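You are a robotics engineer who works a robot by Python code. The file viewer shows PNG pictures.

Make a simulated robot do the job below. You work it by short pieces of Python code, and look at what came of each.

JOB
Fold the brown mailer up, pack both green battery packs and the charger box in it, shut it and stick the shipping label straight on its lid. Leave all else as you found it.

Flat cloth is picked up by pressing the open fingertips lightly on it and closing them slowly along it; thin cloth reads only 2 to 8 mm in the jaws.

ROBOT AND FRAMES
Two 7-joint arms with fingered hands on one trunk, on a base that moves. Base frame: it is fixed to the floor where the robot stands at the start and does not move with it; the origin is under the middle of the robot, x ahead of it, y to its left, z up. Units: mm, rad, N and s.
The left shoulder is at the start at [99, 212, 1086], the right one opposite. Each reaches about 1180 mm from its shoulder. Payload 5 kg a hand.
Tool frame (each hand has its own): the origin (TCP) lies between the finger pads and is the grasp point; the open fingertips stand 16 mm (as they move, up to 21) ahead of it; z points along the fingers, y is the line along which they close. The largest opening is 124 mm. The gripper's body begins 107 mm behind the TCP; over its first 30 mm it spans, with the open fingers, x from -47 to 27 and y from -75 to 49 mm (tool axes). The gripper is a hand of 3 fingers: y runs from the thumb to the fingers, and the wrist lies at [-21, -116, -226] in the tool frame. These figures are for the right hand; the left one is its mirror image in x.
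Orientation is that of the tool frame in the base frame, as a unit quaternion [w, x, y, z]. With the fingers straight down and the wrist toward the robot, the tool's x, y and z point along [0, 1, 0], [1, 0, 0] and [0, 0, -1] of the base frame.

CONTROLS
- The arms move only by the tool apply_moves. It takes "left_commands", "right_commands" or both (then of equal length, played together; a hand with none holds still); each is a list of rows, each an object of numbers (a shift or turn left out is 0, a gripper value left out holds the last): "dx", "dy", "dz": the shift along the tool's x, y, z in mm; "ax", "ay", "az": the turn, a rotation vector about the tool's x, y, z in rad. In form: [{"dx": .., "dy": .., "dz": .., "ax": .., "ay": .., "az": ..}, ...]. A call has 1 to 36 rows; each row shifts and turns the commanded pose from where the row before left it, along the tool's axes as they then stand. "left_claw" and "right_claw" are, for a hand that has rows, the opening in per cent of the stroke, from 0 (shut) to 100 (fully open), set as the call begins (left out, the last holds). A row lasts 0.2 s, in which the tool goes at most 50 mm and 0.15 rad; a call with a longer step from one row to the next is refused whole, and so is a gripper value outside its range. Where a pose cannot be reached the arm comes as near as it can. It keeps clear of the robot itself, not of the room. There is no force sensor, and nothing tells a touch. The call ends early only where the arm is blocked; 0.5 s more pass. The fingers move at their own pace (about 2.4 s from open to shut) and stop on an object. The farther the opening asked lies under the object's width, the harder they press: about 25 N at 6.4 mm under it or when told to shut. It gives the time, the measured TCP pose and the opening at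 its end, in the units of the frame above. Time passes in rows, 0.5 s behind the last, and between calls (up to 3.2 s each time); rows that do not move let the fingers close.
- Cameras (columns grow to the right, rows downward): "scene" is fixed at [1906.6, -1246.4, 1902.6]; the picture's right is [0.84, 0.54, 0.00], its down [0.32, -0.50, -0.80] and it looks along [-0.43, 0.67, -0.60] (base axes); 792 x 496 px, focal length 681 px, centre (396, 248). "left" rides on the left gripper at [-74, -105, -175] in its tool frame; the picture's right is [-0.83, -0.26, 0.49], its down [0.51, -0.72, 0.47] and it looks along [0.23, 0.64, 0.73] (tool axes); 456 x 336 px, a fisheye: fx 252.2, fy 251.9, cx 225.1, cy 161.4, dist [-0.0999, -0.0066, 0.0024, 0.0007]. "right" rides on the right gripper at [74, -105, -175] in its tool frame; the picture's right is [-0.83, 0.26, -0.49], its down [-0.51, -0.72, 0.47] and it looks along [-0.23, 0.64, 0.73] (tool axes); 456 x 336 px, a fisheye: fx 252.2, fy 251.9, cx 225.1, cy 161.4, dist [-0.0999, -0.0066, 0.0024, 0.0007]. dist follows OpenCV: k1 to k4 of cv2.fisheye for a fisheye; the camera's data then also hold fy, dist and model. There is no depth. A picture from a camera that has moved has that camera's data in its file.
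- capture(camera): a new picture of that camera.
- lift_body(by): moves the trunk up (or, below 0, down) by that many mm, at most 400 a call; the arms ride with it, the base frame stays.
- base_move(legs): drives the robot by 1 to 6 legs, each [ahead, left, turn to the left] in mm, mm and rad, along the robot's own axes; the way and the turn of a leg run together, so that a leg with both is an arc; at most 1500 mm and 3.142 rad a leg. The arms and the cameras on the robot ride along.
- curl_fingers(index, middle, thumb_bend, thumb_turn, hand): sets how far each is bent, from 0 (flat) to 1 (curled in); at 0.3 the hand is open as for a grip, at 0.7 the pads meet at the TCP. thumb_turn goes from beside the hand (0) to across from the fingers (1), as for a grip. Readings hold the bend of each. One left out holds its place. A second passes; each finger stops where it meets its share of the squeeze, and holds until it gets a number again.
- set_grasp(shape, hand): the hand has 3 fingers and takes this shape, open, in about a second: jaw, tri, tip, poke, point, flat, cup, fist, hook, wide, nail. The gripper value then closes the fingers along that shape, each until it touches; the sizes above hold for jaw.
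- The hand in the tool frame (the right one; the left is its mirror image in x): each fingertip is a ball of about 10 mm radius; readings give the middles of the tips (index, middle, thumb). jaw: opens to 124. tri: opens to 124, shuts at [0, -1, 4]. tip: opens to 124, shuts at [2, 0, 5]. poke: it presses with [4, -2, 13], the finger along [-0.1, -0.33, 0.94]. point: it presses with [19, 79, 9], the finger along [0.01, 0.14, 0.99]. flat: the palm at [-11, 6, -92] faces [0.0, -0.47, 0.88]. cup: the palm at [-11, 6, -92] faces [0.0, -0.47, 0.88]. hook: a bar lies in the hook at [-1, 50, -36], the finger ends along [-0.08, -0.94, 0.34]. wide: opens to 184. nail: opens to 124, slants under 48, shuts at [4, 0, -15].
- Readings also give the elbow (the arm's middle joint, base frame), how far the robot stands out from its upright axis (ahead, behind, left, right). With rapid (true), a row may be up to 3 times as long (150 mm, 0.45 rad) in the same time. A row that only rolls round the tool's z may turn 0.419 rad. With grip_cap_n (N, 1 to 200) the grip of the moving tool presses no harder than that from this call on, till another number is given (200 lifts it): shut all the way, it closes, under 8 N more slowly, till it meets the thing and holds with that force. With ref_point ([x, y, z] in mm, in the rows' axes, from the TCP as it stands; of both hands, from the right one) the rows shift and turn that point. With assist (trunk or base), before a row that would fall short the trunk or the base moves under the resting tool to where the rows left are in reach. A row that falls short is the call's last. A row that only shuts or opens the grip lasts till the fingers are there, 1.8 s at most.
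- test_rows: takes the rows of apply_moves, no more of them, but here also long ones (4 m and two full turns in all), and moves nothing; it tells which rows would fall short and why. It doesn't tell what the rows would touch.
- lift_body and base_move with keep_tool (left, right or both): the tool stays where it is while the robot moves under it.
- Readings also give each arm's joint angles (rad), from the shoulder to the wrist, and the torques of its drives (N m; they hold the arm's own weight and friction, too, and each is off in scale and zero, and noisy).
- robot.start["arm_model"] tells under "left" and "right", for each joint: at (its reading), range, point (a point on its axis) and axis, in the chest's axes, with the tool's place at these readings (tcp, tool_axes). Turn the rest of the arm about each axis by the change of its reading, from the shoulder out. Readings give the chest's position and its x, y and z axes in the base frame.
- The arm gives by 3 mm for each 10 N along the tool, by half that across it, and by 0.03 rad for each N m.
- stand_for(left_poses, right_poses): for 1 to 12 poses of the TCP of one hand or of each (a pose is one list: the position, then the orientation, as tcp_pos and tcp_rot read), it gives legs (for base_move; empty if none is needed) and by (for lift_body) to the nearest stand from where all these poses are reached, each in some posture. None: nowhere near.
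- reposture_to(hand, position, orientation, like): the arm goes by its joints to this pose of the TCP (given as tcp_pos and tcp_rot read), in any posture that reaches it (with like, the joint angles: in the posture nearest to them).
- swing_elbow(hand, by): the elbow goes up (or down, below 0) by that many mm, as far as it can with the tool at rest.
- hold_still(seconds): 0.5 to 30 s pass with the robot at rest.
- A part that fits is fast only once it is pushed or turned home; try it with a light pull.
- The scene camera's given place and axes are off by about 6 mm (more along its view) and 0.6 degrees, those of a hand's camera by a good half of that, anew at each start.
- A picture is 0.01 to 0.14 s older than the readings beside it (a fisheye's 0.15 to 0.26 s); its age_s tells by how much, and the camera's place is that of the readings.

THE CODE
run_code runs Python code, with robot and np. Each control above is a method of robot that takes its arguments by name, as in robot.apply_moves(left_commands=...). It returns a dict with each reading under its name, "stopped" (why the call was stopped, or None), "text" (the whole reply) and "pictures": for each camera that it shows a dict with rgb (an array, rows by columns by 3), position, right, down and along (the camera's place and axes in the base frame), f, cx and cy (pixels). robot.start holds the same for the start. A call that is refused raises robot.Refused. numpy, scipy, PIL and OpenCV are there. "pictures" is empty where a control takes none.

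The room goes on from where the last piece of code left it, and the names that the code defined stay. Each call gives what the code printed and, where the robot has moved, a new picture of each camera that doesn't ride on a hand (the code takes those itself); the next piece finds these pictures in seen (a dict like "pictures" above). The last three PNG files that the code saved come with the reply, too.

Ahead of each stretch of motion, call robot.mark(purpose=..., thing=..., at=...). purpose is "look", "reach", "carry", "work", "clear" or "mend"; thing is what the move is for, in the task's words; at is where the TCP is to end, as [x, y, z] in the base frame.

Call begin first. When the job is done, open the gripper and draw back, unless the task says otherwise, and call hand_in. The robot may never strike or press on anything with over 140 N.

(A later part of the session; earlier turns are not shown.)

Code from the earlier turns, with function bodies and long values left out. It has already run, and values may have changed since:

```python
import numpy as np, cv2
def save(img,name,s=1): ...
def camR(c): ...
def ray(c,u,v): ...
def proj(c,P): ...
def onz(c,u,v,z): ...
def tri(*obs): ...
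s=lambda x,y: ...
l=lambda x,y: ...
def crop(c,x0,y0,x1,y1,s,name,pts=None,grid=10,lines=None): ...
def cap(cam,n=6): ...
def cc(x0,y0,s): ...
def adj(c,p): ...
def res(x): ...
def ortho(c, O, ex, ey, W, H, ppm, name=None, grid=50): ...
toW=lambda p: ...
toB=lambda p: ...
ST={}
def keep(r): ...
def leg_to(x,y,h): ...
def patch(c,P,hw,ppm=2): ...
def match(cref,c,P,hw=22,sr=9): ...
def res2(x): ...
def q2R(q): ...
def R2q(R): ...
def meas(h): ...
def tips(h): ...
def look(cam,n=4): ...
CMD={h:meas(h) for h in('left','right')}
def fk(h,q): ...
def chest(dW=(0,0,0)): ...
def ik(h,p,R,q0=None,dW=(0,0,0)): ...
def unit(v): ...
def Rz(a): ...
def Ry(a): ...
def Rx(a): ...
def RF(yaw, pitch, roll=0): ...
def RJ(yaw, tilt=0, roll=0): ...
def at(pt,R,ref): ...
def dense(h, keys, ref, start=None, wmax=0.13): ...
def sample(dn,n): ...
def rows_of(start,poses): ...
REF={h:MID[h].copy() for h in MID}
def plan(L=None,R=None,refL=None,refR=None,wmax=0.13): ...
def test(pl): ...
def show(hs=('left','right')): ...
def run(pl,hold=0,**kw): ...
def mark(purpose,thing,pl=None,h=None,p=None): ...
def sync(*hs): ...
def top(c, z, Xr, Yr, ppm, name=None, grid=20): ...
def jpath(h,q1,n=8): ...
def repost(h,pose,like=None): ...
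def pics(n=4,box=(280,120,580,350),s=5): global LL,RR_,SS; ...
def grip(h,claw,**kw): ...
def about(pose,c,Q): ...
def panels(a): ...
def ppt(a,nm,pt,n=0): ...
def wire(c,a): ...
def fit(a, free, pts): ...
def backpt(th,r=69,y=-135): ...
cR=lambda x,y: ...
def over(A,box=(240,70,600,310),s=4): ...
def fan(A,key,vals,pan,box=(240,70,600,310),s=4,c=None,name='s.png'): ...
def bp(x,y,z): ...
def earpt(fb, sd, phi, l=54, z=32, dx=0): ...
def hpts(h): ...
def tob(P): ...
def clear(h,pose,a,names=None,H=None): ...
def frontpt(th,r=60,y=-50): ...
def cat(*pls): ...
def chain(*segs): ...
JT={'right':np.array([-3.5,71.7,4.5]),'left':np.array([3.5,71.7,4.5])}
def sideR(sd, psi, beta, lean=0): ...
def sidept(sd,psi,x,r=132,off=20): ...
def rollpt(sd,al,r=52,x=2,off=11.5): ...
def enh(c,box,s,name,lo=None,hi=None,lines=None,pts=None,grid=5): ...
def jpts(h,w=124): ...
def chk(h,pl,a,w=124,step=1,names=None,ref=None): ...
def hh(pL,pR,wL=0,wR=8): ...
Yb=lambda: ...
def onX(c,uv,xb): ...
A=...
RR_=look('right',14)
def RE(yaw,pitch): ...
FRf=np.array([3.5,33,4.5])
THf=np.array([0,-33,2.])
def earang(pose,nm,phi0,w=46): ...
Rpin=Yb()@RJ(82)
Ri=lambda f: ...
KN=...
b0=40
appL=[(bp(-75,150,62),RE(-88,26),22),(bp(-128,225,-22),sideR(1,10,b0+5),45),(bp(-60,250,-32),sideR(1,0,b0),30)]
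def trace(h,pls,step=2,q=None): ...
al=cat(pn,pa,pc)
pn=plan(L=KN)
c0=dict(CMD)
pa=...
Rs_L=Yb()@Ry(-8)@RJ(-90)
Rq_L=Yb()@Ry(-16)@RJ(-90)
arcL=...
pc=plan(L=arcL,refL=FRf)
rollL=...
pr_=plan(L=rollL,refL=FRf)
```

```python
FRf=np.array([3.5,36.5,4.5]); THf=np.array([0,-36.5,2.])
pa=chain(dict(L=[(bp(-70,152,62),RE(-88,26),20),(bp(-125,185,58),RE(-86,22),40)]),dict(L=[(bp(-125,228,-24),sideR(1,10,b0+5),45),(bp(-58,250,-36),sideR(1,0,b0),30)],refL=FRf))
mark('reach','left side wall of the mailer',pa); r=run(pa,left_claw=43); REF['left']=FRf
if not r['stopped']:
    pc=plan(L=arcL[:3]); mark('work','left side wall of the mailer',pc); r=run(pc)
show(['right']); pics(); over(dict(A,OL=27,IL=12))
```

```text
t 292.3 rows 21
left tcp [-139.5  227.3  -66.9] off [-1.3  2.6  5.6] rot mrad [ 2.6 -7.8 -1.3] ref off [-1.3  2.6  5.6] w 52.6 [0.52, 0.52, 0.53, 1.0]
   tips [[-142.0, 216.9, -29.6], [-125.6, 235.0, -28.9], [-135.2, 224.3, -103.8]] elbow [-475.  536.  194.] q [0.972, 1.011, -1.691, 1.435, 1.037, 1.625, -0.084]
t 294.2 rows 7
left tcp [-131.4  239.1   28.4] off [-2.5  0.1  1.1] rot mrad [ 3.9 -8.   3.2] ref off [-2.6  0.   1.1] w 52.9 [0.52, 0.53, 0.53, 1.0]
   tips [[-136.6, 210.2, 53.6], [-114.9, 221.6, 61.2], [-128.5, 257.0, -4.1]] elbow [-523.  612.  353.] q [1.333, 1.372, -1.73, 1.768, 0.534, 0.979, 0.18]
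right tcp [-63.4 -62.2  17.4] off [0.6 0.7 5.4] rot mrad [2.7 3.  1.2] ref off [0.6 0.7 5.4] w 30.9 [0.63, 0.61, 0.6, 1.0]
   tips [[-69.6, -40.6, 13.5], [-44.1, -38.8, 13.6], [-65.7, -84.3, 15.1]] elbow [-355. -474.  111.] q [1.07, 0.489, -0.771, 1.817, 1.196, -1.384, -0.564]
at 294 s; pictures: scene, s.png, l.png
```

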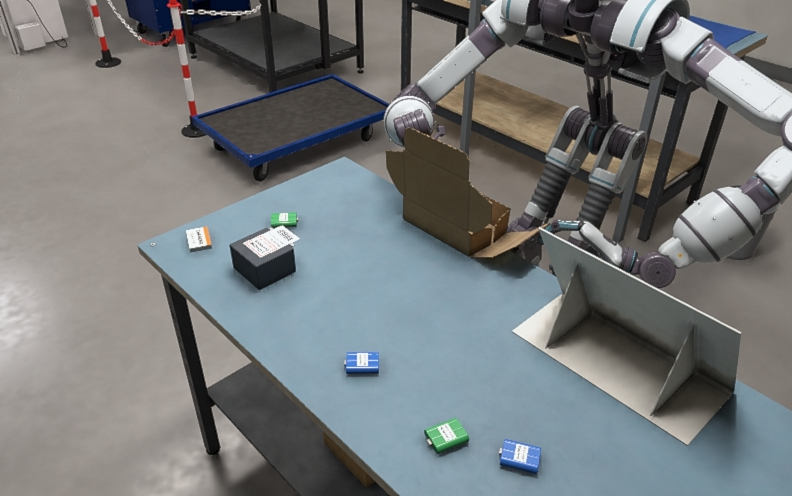

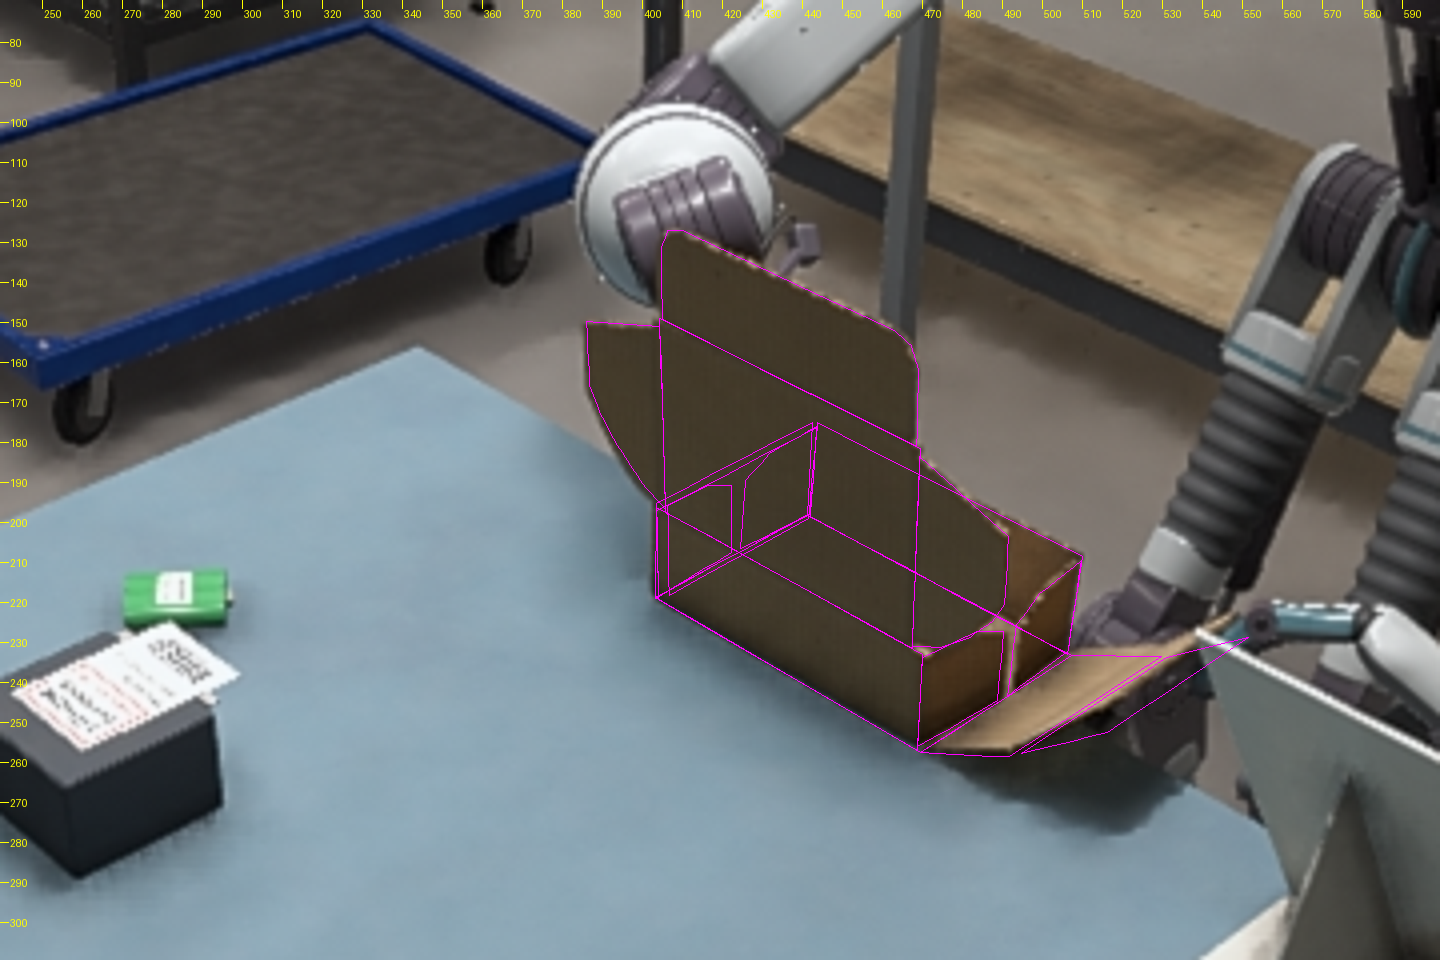

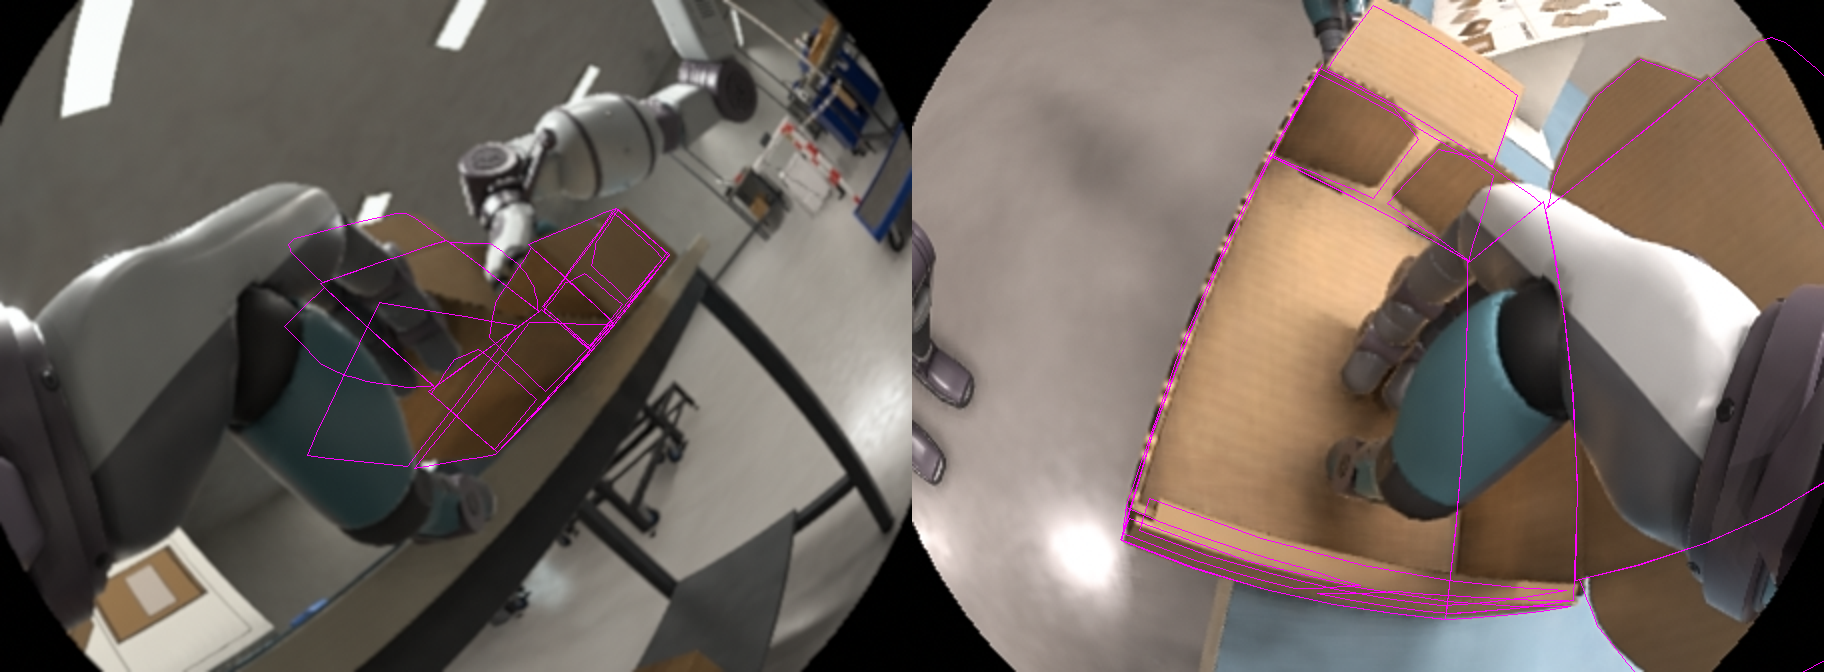

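```python
pc=plan(L=arcL[3:]+rollL[:3]); mark('work','left side wall of the mailer',pc); r=run(pc)
show(['right']); pics(); over(dict(A,OL=90,IL=95,FL=90,BL=90))
```

```text
t 297.7 rows 15
left tcp [-95.7  77.7  95.6] off [-0.2 -0.8  4.8] rot mrad [-4.   0.5  4.3] ref off [ 0.  -0.8  5. ] w 53.4 [0.52, 0.53, 0.53, 1.0]
   tips [[-102.6, 40.5, 88.6], [-78.1, 41.0, 94.2], [-95.0, 114.6, 90.6]] elbow [-358.  542.  468.] q [2.133, 1.035, -2.047, 2.086, -1.407, 0.586, 2.416]
right tcp [-63.4 -62.1  17.5] off [0.6 0.8 5.5] rot mrad [2.7 3.  1.2] ref off [0.6 0.8 5.5] w 30.9 [0.63, 0.61, 0.6, 1.0]
   tips [[-68.6, -40.3, 13.4], [-44.1, -38.7, 13.7], [-65.7, -84.2, 15.2]] elbow [-358. -476.  113.] q [1.065, 0.489, -0.773, 1.812, 1.196, -1.379, -0.567]
at 298 s; pictures: scene, s.png, l.png
```

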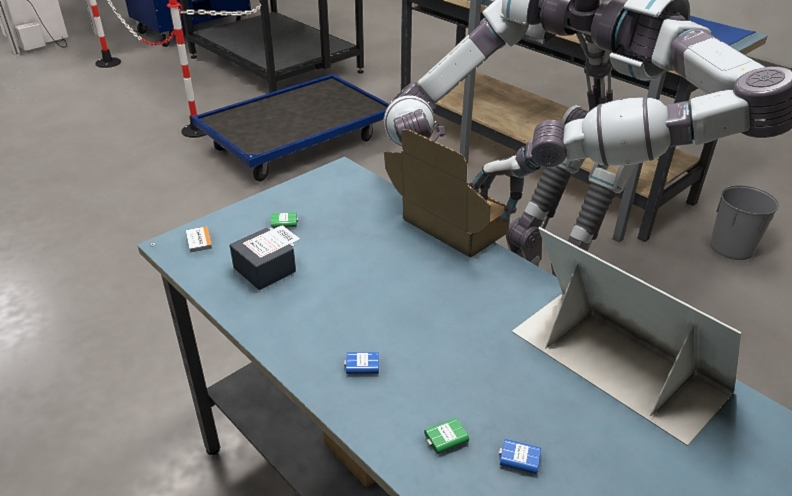

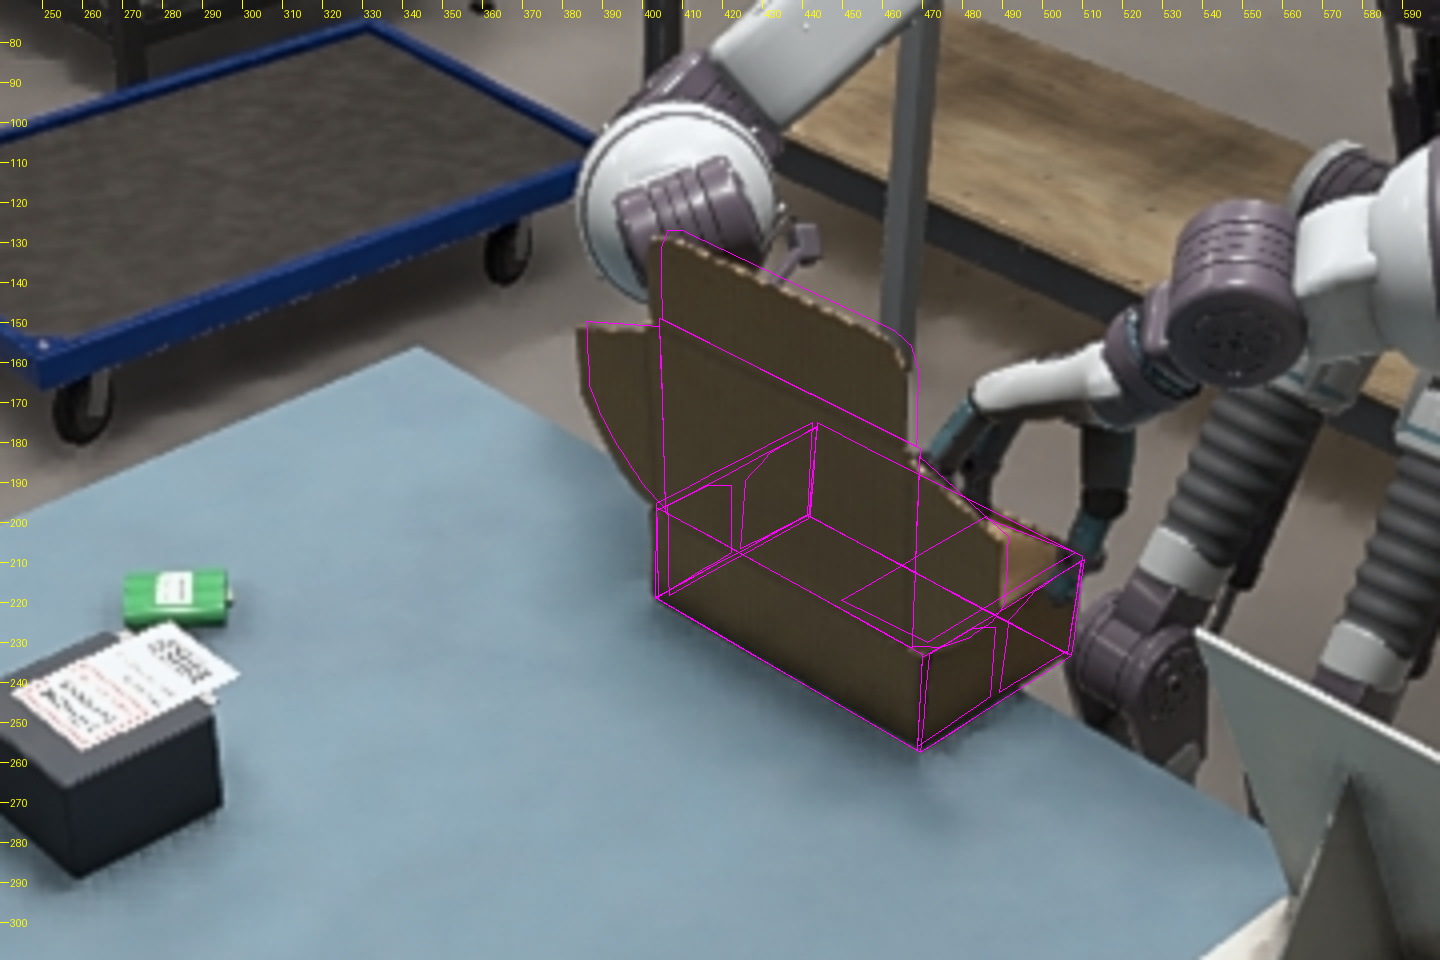

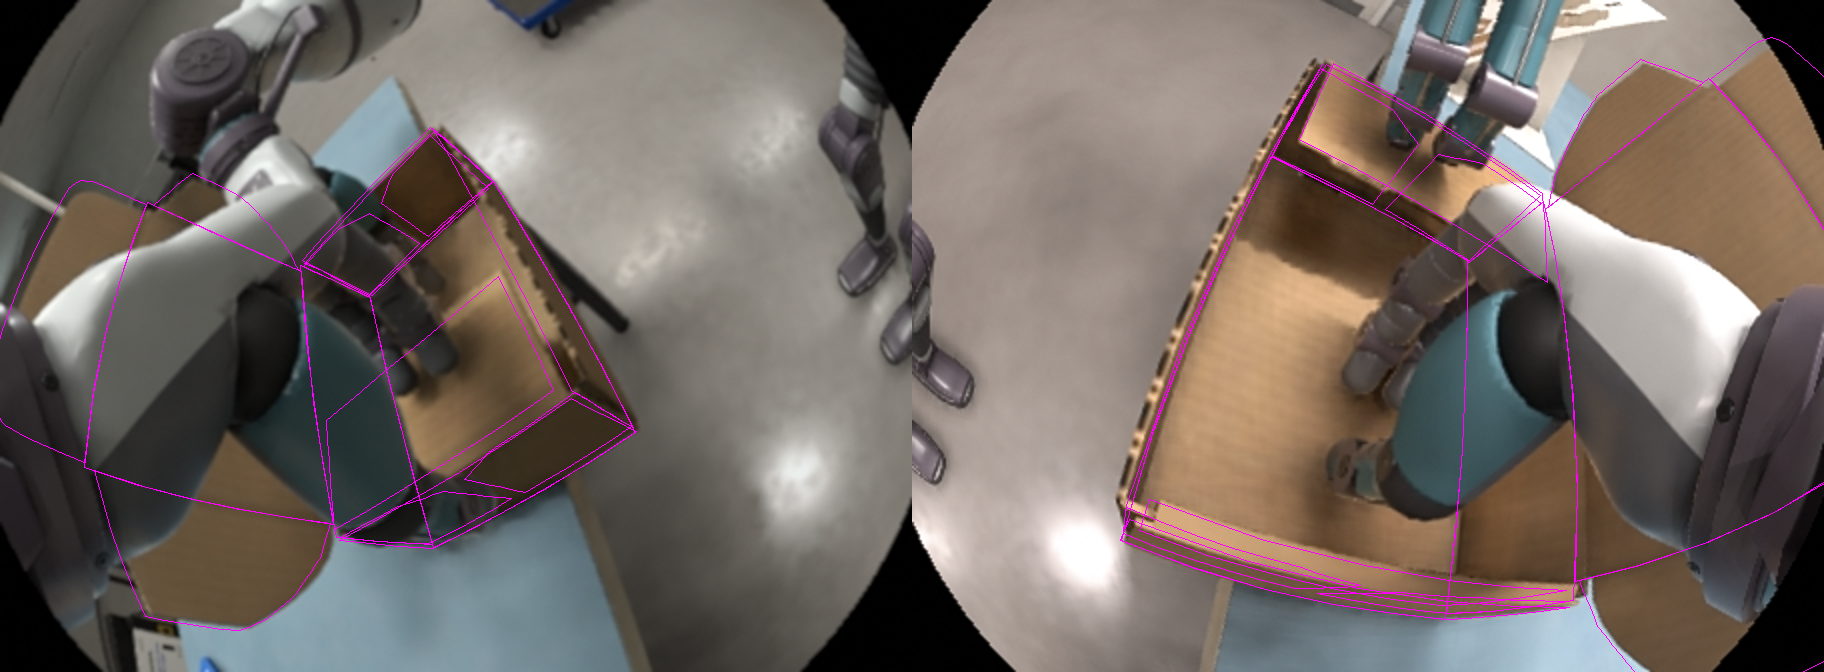

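```python
A.update(B=85.4,F=86,FL=90,BL=90,OL=90)
pc=plan(L=[rollL[3],(bp(-22,74,45),Rq_L,11),(bp(-22,79,28),Rq_L,8),(bp(-22,81,20),Rq_L,5)]); mark('work','inner left side wall of the mailer',pc); r=run(pc); print([tob(t).round(1) for t in tips('left')])
r=keep(robot.apply_moves(left_commands=[dict(dx=0)]*10,left_claw=0)); print(r['time_s']); show(); print([tob(t).round(1) for t in tips('left')])
pics(); over(dict(A,IL=180)); enh(RR_,(160,20,330,150),7,'c.png',lo=10,hi=190)
```

```text
t 299.8 rows 8
left tcp [-100.    92.4   26.9] off [-0.1  0.1  3.5] rot mrad [-1.2 -3.9  6.4] ref off [0.1 0.2 3.6] w 53.5 [0.53, 0.53, 0.53, 1.0]
   tips [[-106.3, 55.2, 19.2], [-82.3, 55.8, 26.6], [-99.0, 129.3, 22.1]] elbow [-356.  546.  442.] q [2.056, 1.037, -2.128, 2.079, -1.609, 0.443, 2.461]
[array([-33.3,  80.5,  19.2]), array([-9.3, 80.9, 26.6]), array([-25.4, 154.6,  22.1])]
304.9
left tcp [-100.5   95.3   24.2] off [-0.5  3.   0.8] rot mrad [ 2.9 -1.8  5.7] ref off [-0.3  3.1  0.7] w 16.0 [0.63, 0.62, 0.72, 1.0]
   tips [[-107.2, 72.9, 18.8], [-85.2, 72.7, 25.2], [-100.9, 96.5, 23.5]] elbow [-358.  544.  440.] q [2.056, 1.038, -2.129, 2.077, -1.613, 0.447, 2.461]
right tcp [-63.  -63.   17.7] off [ 1.  -0.1  5.7] rot mrad [-3.   2.7  1.2] ref off [ 1.  -0.1  5.7] w 31.4 [0.63, 0.61, 0.6, 1.0]
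   tips [[-68.0, -41.1, 13.7], [-43.7, -39.6, 13.8], [-65.2, -90.4, 14.8]] elbow [-359. -478.  114.] q [1.066, 0.489, -0.775, 1.812, 1.192, -1.384, -0.567]
[array([-34.1,  98.2,  18.8]), array([-12.1,  97.8,  25.2]), array([-27.5, 121.7,  23.5])]
at 305 s; pictures: scene, s.png, l.png, c.png
```

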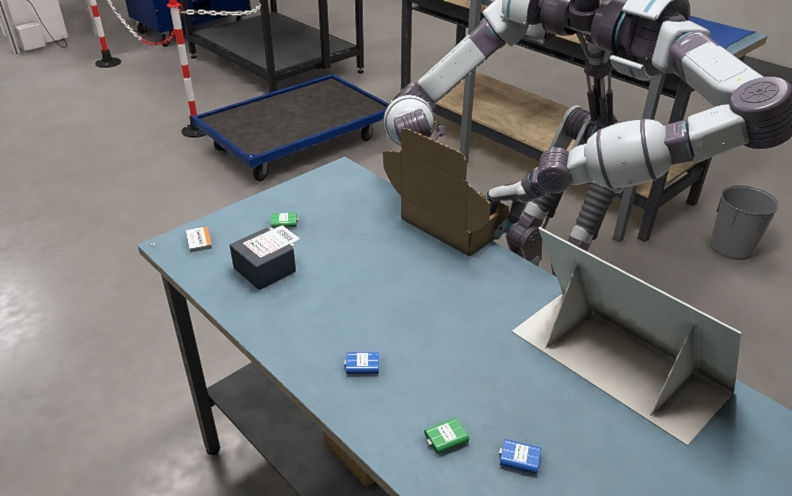

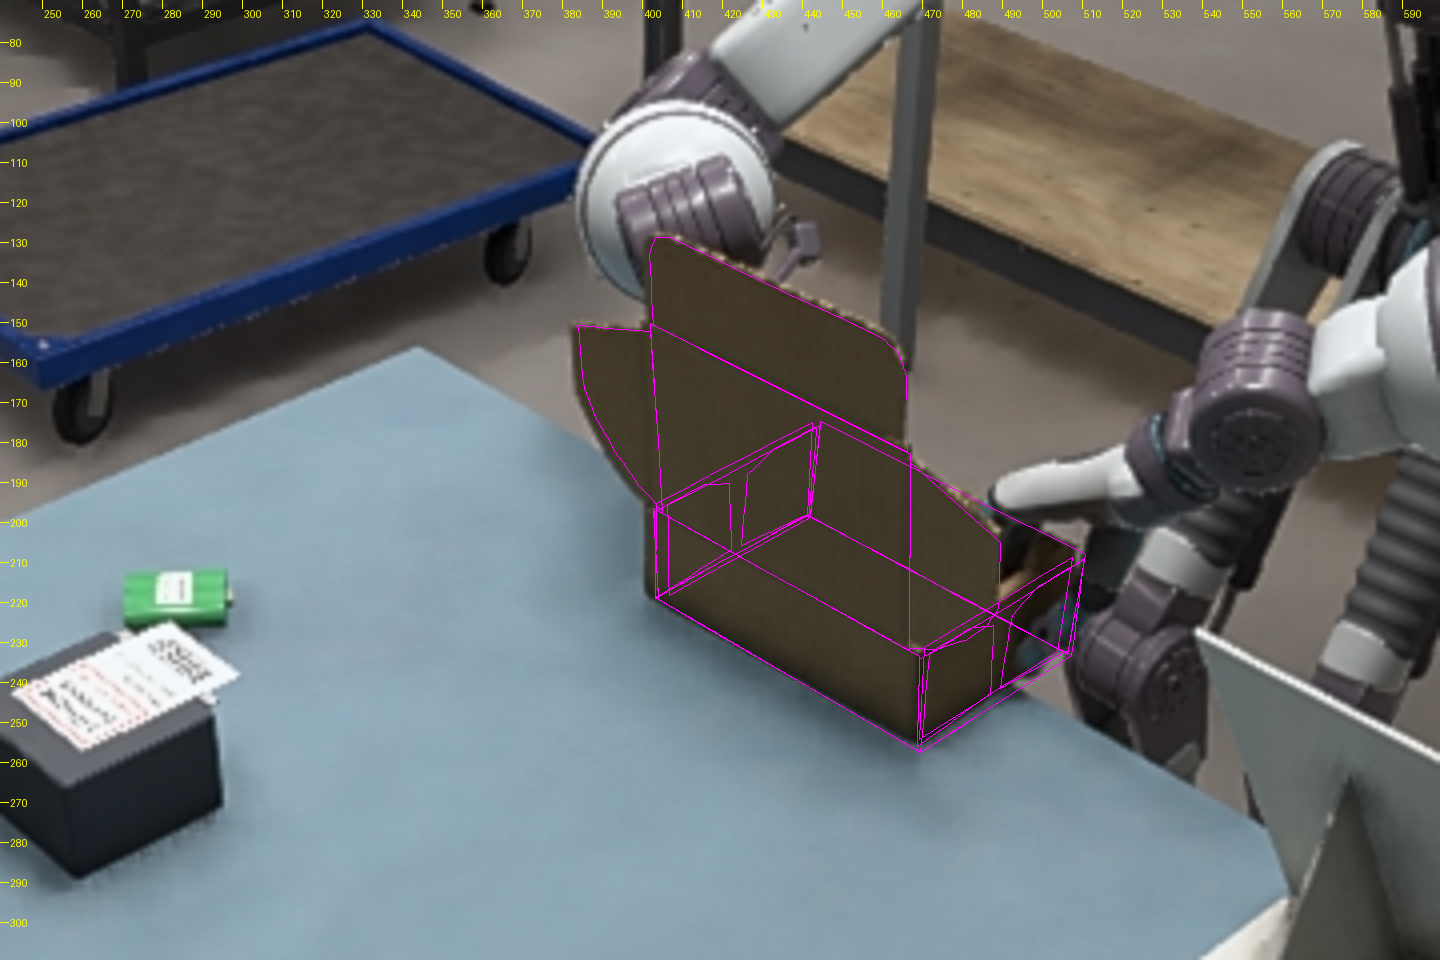

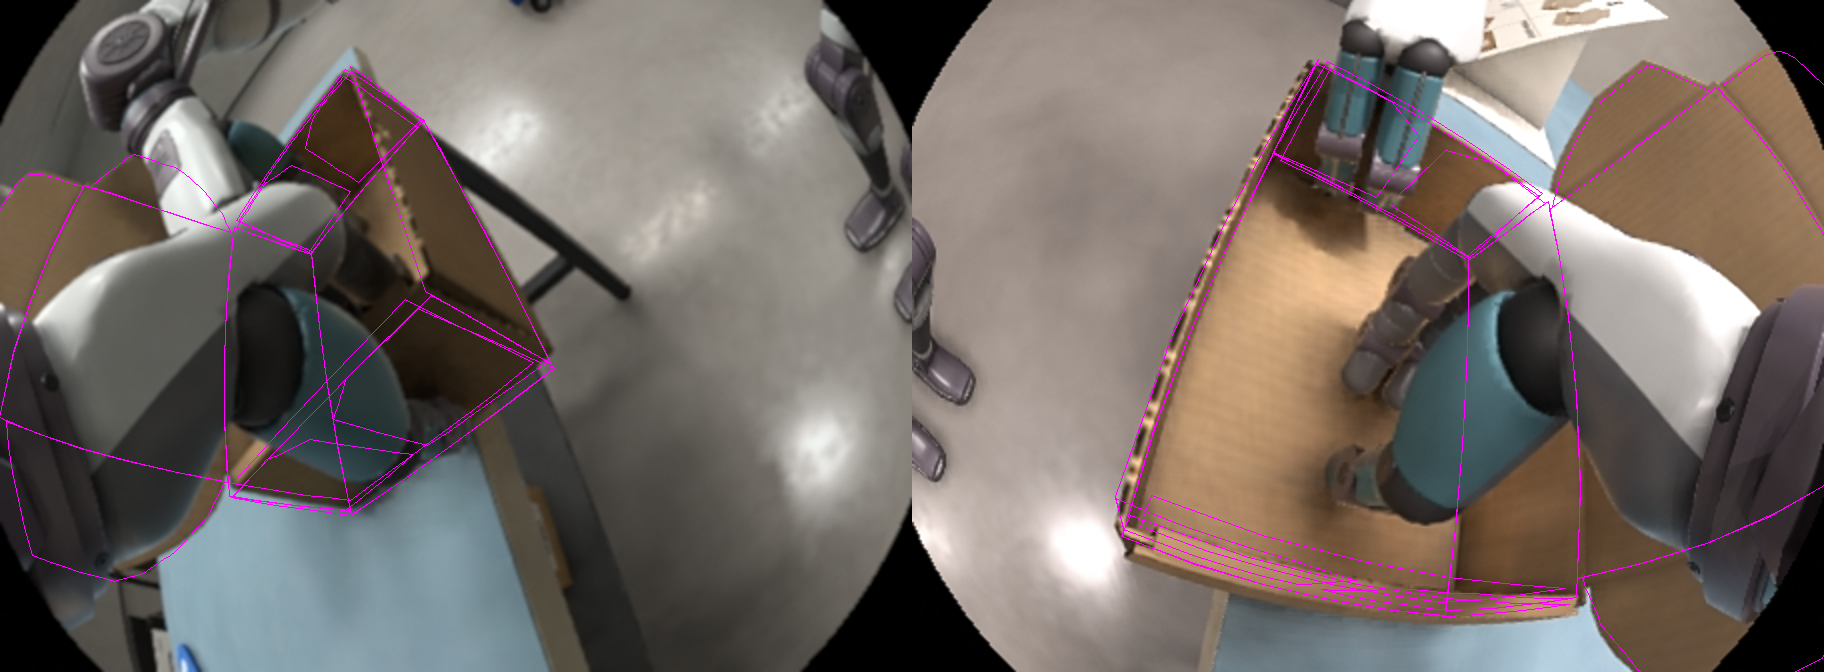

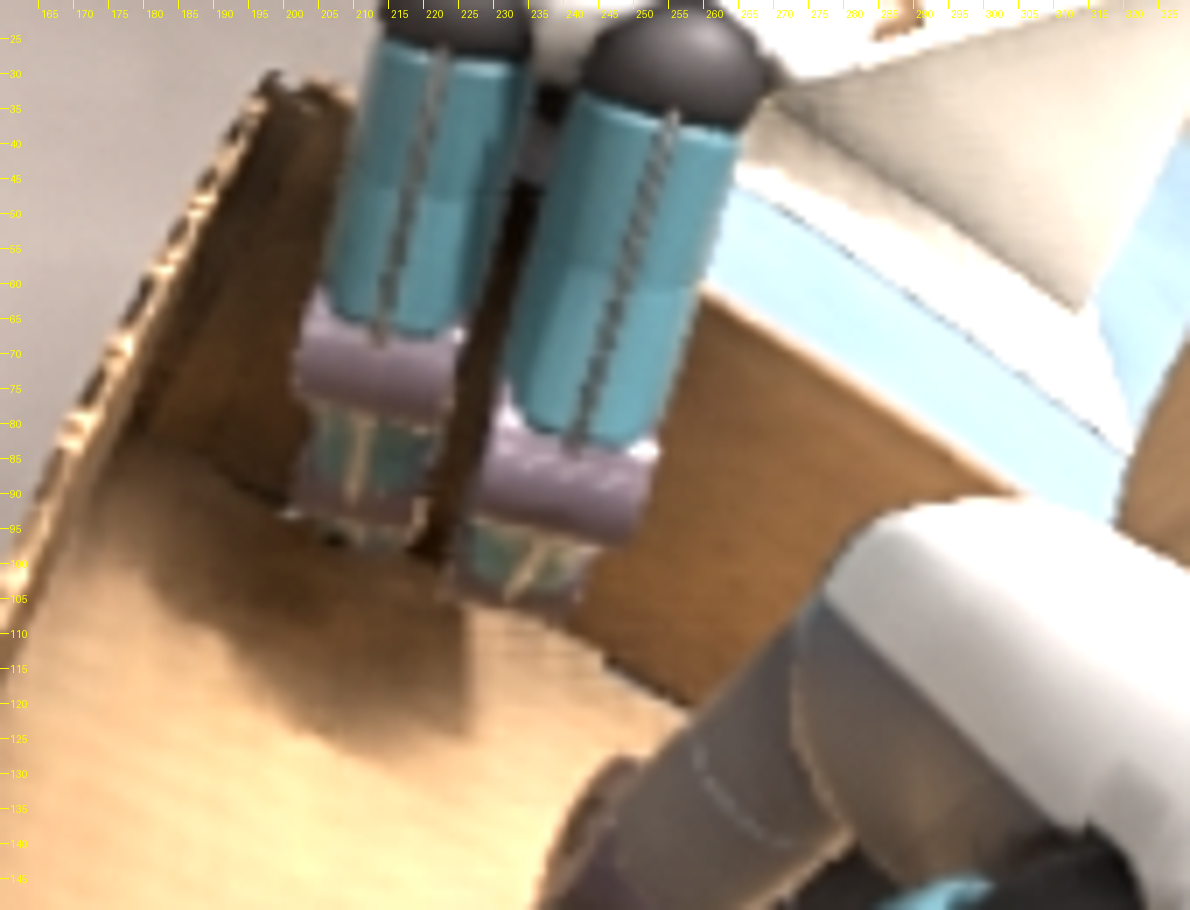

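```python
A.update(y=A['y']-8.5,IL=180)
PRf=np.array([-3.5,20,4.5]); Rr2=Yb()@RJ(80,20)
pl=plan(R=[(bp(6,-6,45),Rpin,22),(bp(14,45,108),Yb()@RJ(81,12),36),(bp(30,102,108),Rr2,32),(bp(33,113,99),Rr2,12)],refR=PRf); REF['right']=PRf
chk('right',pl,A,26,names=['B','lid','tuck','DL','IL','IR']); print([hh(CMD['left'],p,8,26)[0] for p in pl['right']])
pl['left']=[CMD['left']]*len(pl['right'])
mark('reach','top of the left side wall',pl,'right'); r=run(pl,right_claw=16,grip_cap_n=17)
print([tob(t).round(1) for t in tips('left')],[tob(t).round(1) for t in tips('right')])
pics(); over(A)
```

```text
[ 8. -9. 26.] [('IR', 26, 10), ('lid', 39, 13), ('tuck', 43, 17)] low 16
[ 6. -6. 47.] [('IR', 38, 10), ('lid', 43, 13), ('tuck', 46, 17)] low 37
[ 8.  8. 76.] [('lid', 46, 13), ('B', 51, 4), ('tuck', 51, 17)] low 65
[ 11.  30. 101.] [('lid', 46, 13), ('tuck', 47, 13), ('B', 53, 4)] low 87
[ 17.  58. 108.] [('lid', 42, 13), ('tuck', 43, 13), ('IL', 48, 0)] low 90
[ 25.  86. 108.] [('IL', 28, 0), ('lid', 35, 13), ('tuck', 35, 17)] low 88
[ 31. 106. 107.] [('IL', 20, 0), ('lid', 30, 13), ('DL', 30, 4)] low 85
[ 33. 113.  99.] [('IL', 12, 4), ('lid', 28, 13), ('DL', 28, 4)] low 77
[33, 35, 36, 32, 23, 20, 22, 25]
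t 307.6 rows 8
right tcp [-48.  58.  97.] off [-0.9 -2.3  0.6] rot mrad [ 0.8  2.3 -1.5] ref off [-0.9 -2.3  0.6] w 20.9 [0.64, 0.64, 0.64, 1.0]
   tips [[-53.6, 79.0, 100.2], [-29.0, 76.0, 99.1], [-50.7, 39.1, 86.3]] elbow [-347. -412.   88.] q [1.042, 0.333, -0.695, 1.812, 1.237, -1.19, -0.541]
left tcp [-99.8  92.3  25.3] off [0.1 0.  1.9] rot mrad [ 1.4 -0.5  5.5] ref off [0.3 0.  1.9] w 11.6 [0.62, 0.62, 0.71, 1.0]
   tips [[-106.3, 69.2, 19.4], [-83.2, 70.2, 26.2], [-100.0, 94.5, 23.5]] elbow [-354.  544.  444.] q [2.056, 1.038, -2.128, 2.08, -1.616, 0.445, 2.466]
[array([-33.1, 103. ,  19.4]), array([-10. , 103.8,  26.2]), array([-26.6, 128.2,  23.5])] [array([ 19.7, 112.4, 100.2]), array([ 44.3, 109.1,  99.1]), array([22.2, 72.4, 86.3])]
at 308 s; pictures: scene, s.png, l.png
```

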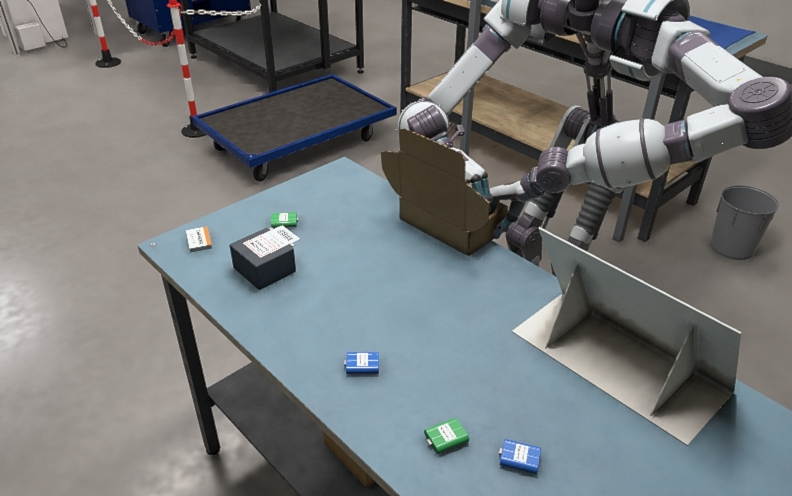

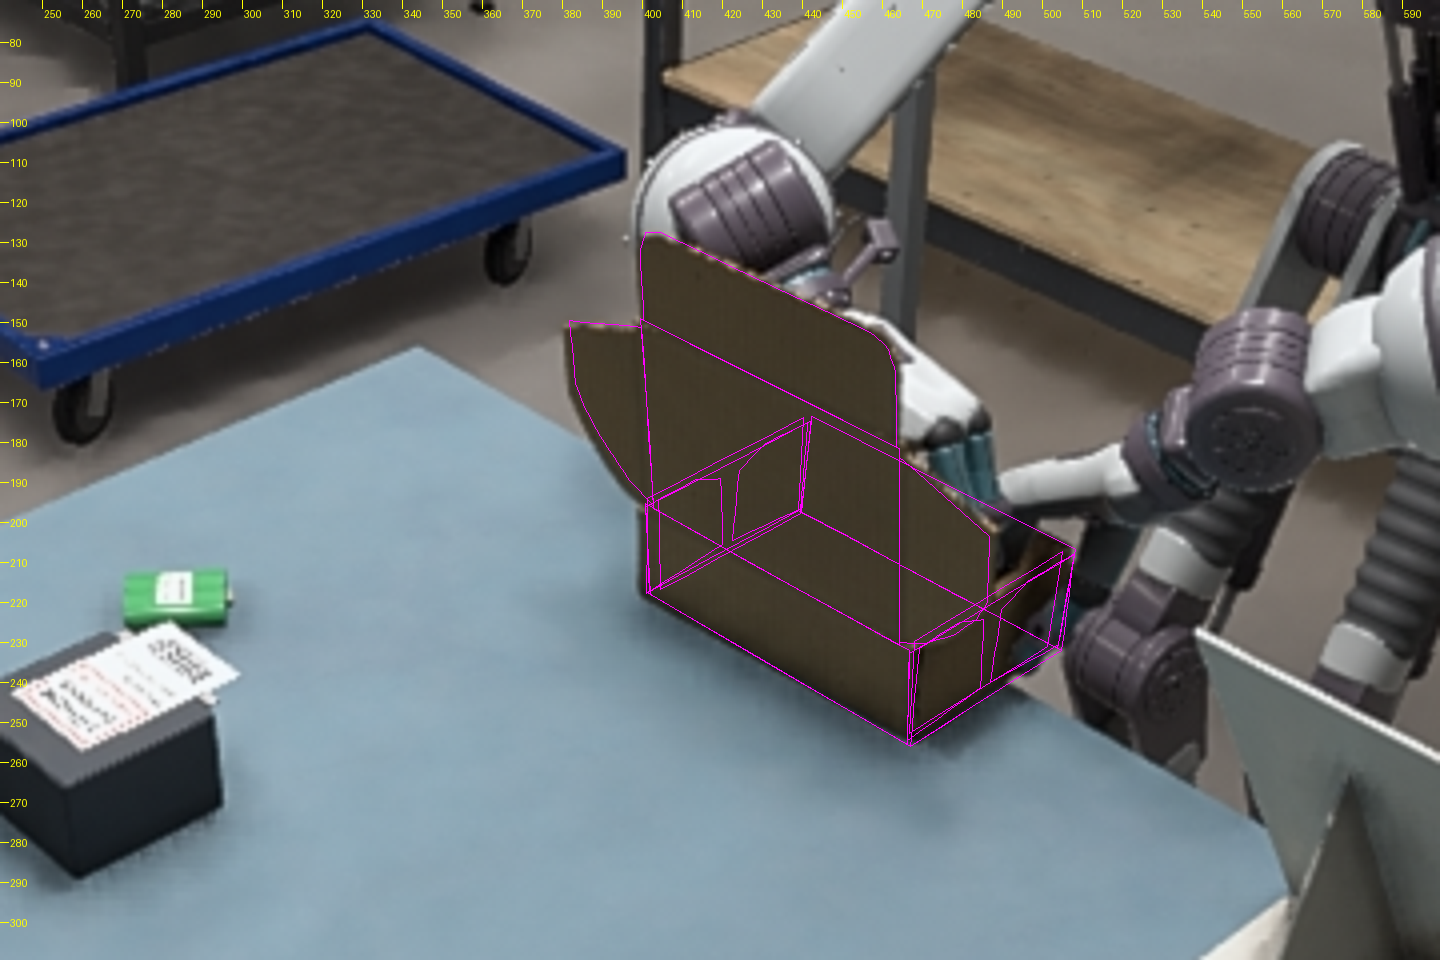

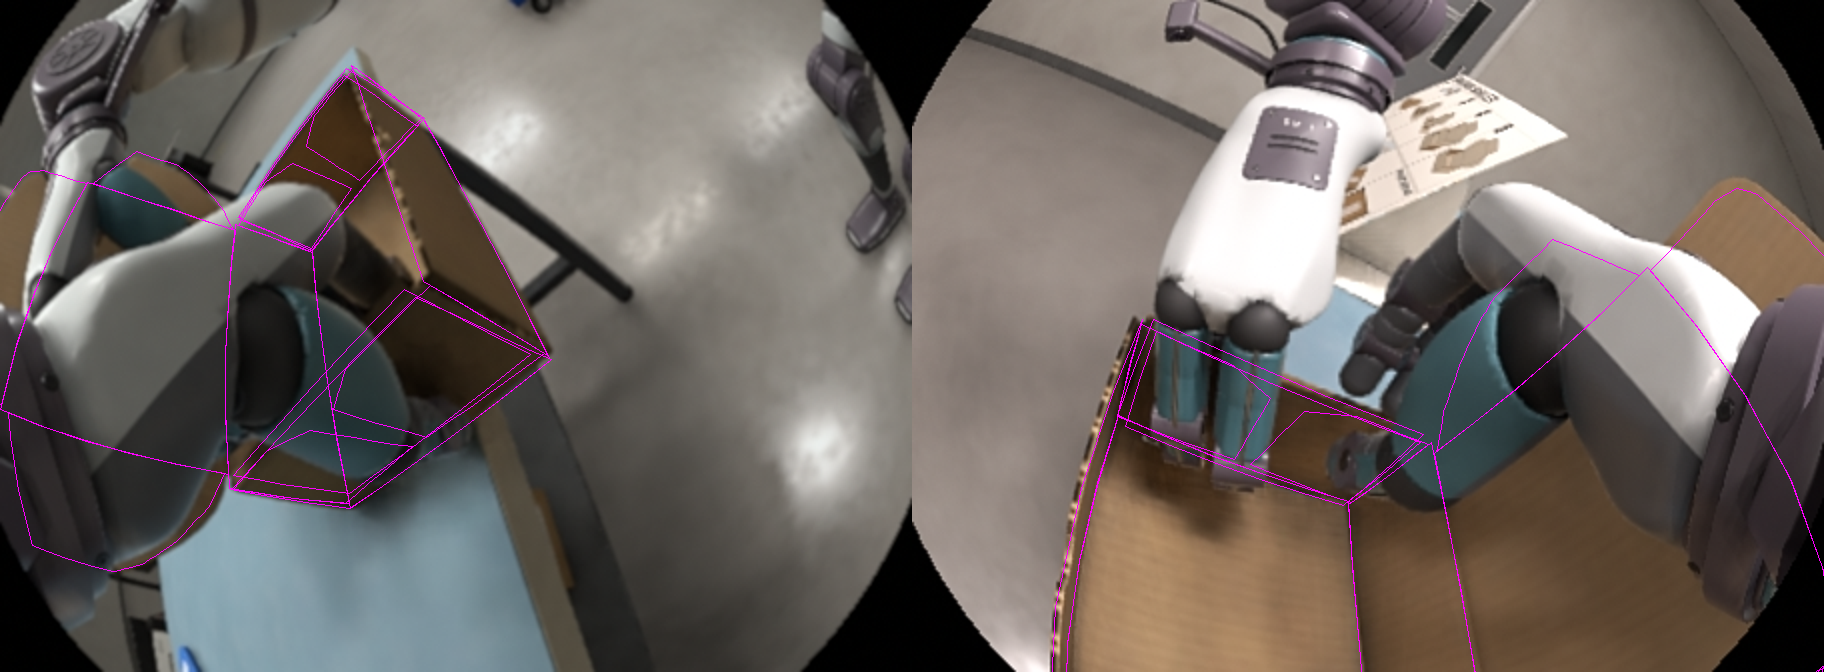

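```python
pl=plan(R=[(bp(33,113.5,89),Rr2,5),(bp(34,111,68),Rr2,3.5)]); mark('work','top of the left side wall: press the tabs into their slots',pl); r=run(pl,hold=15)
show(['left']); print([tob(t).round(1) for t in tips('left')],[tob(t).round(1) for t in tips('right')])
LL=look('left',8); RR_=look('right',12); SS=look('scene',4)
enh(RR_,(76,150,276,300),6,'c.png',lo=10,hi=170); crop(SS,360,100,580,300,5,'s.png',lines=wire(SS,A)); enh(LL,(170,110,290,200),9,'l.png',lo=5,hi=110)
```

```text
t 312.7 rows 24
right tcp [-49.3  60.2  86.6] off [-3.2  1.9 21.2] rot mrad [48.9 -5.3 -4.9] ref off [-3.2  1.7 22.2] w 19.7 [0.64, 0.64, 0.64, 1.0]
   tips [[-54.4, 80.7, 88.8], [-30.3, 76.7, 89.6], [-52.0, 41.9, 75.0]] elbow [-357. -410.   77.] q [1.009, 0.333, -0.684, 1.796, 1.262, -1.147, -0.588]
left tcp [-101.4   93.3   24.9] off [-1.5  1.   1.5] rot mrad [ 4.5 -3.   6. ] ref off [-1.2  1.1  1.4] w 12.0 [0.62, 0.63, 0.7, 1.0]
   tips [[-109.0, 70.4, 18.1], [-85.8, 71.4, 25.9], [-100.8, 95.2, 23.5]] elbow [-354.  542.  445.] q [2.054, 1.035, -2.129, 2.079, -1.62, 0.443, 2.47]
[array([-35.8, 104.2,  18.1]), array([-12.6, 105. ,  25.9]), array([-27.4, 129. ,  23.5])] [array([ 18.9, 114. ,  88.8]), array([ 43. , 109.8,  89.6]), array([20.9, 75.2, 75. ])]
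at 313 s; pictures: scene, c.png, s.png, l.png
```

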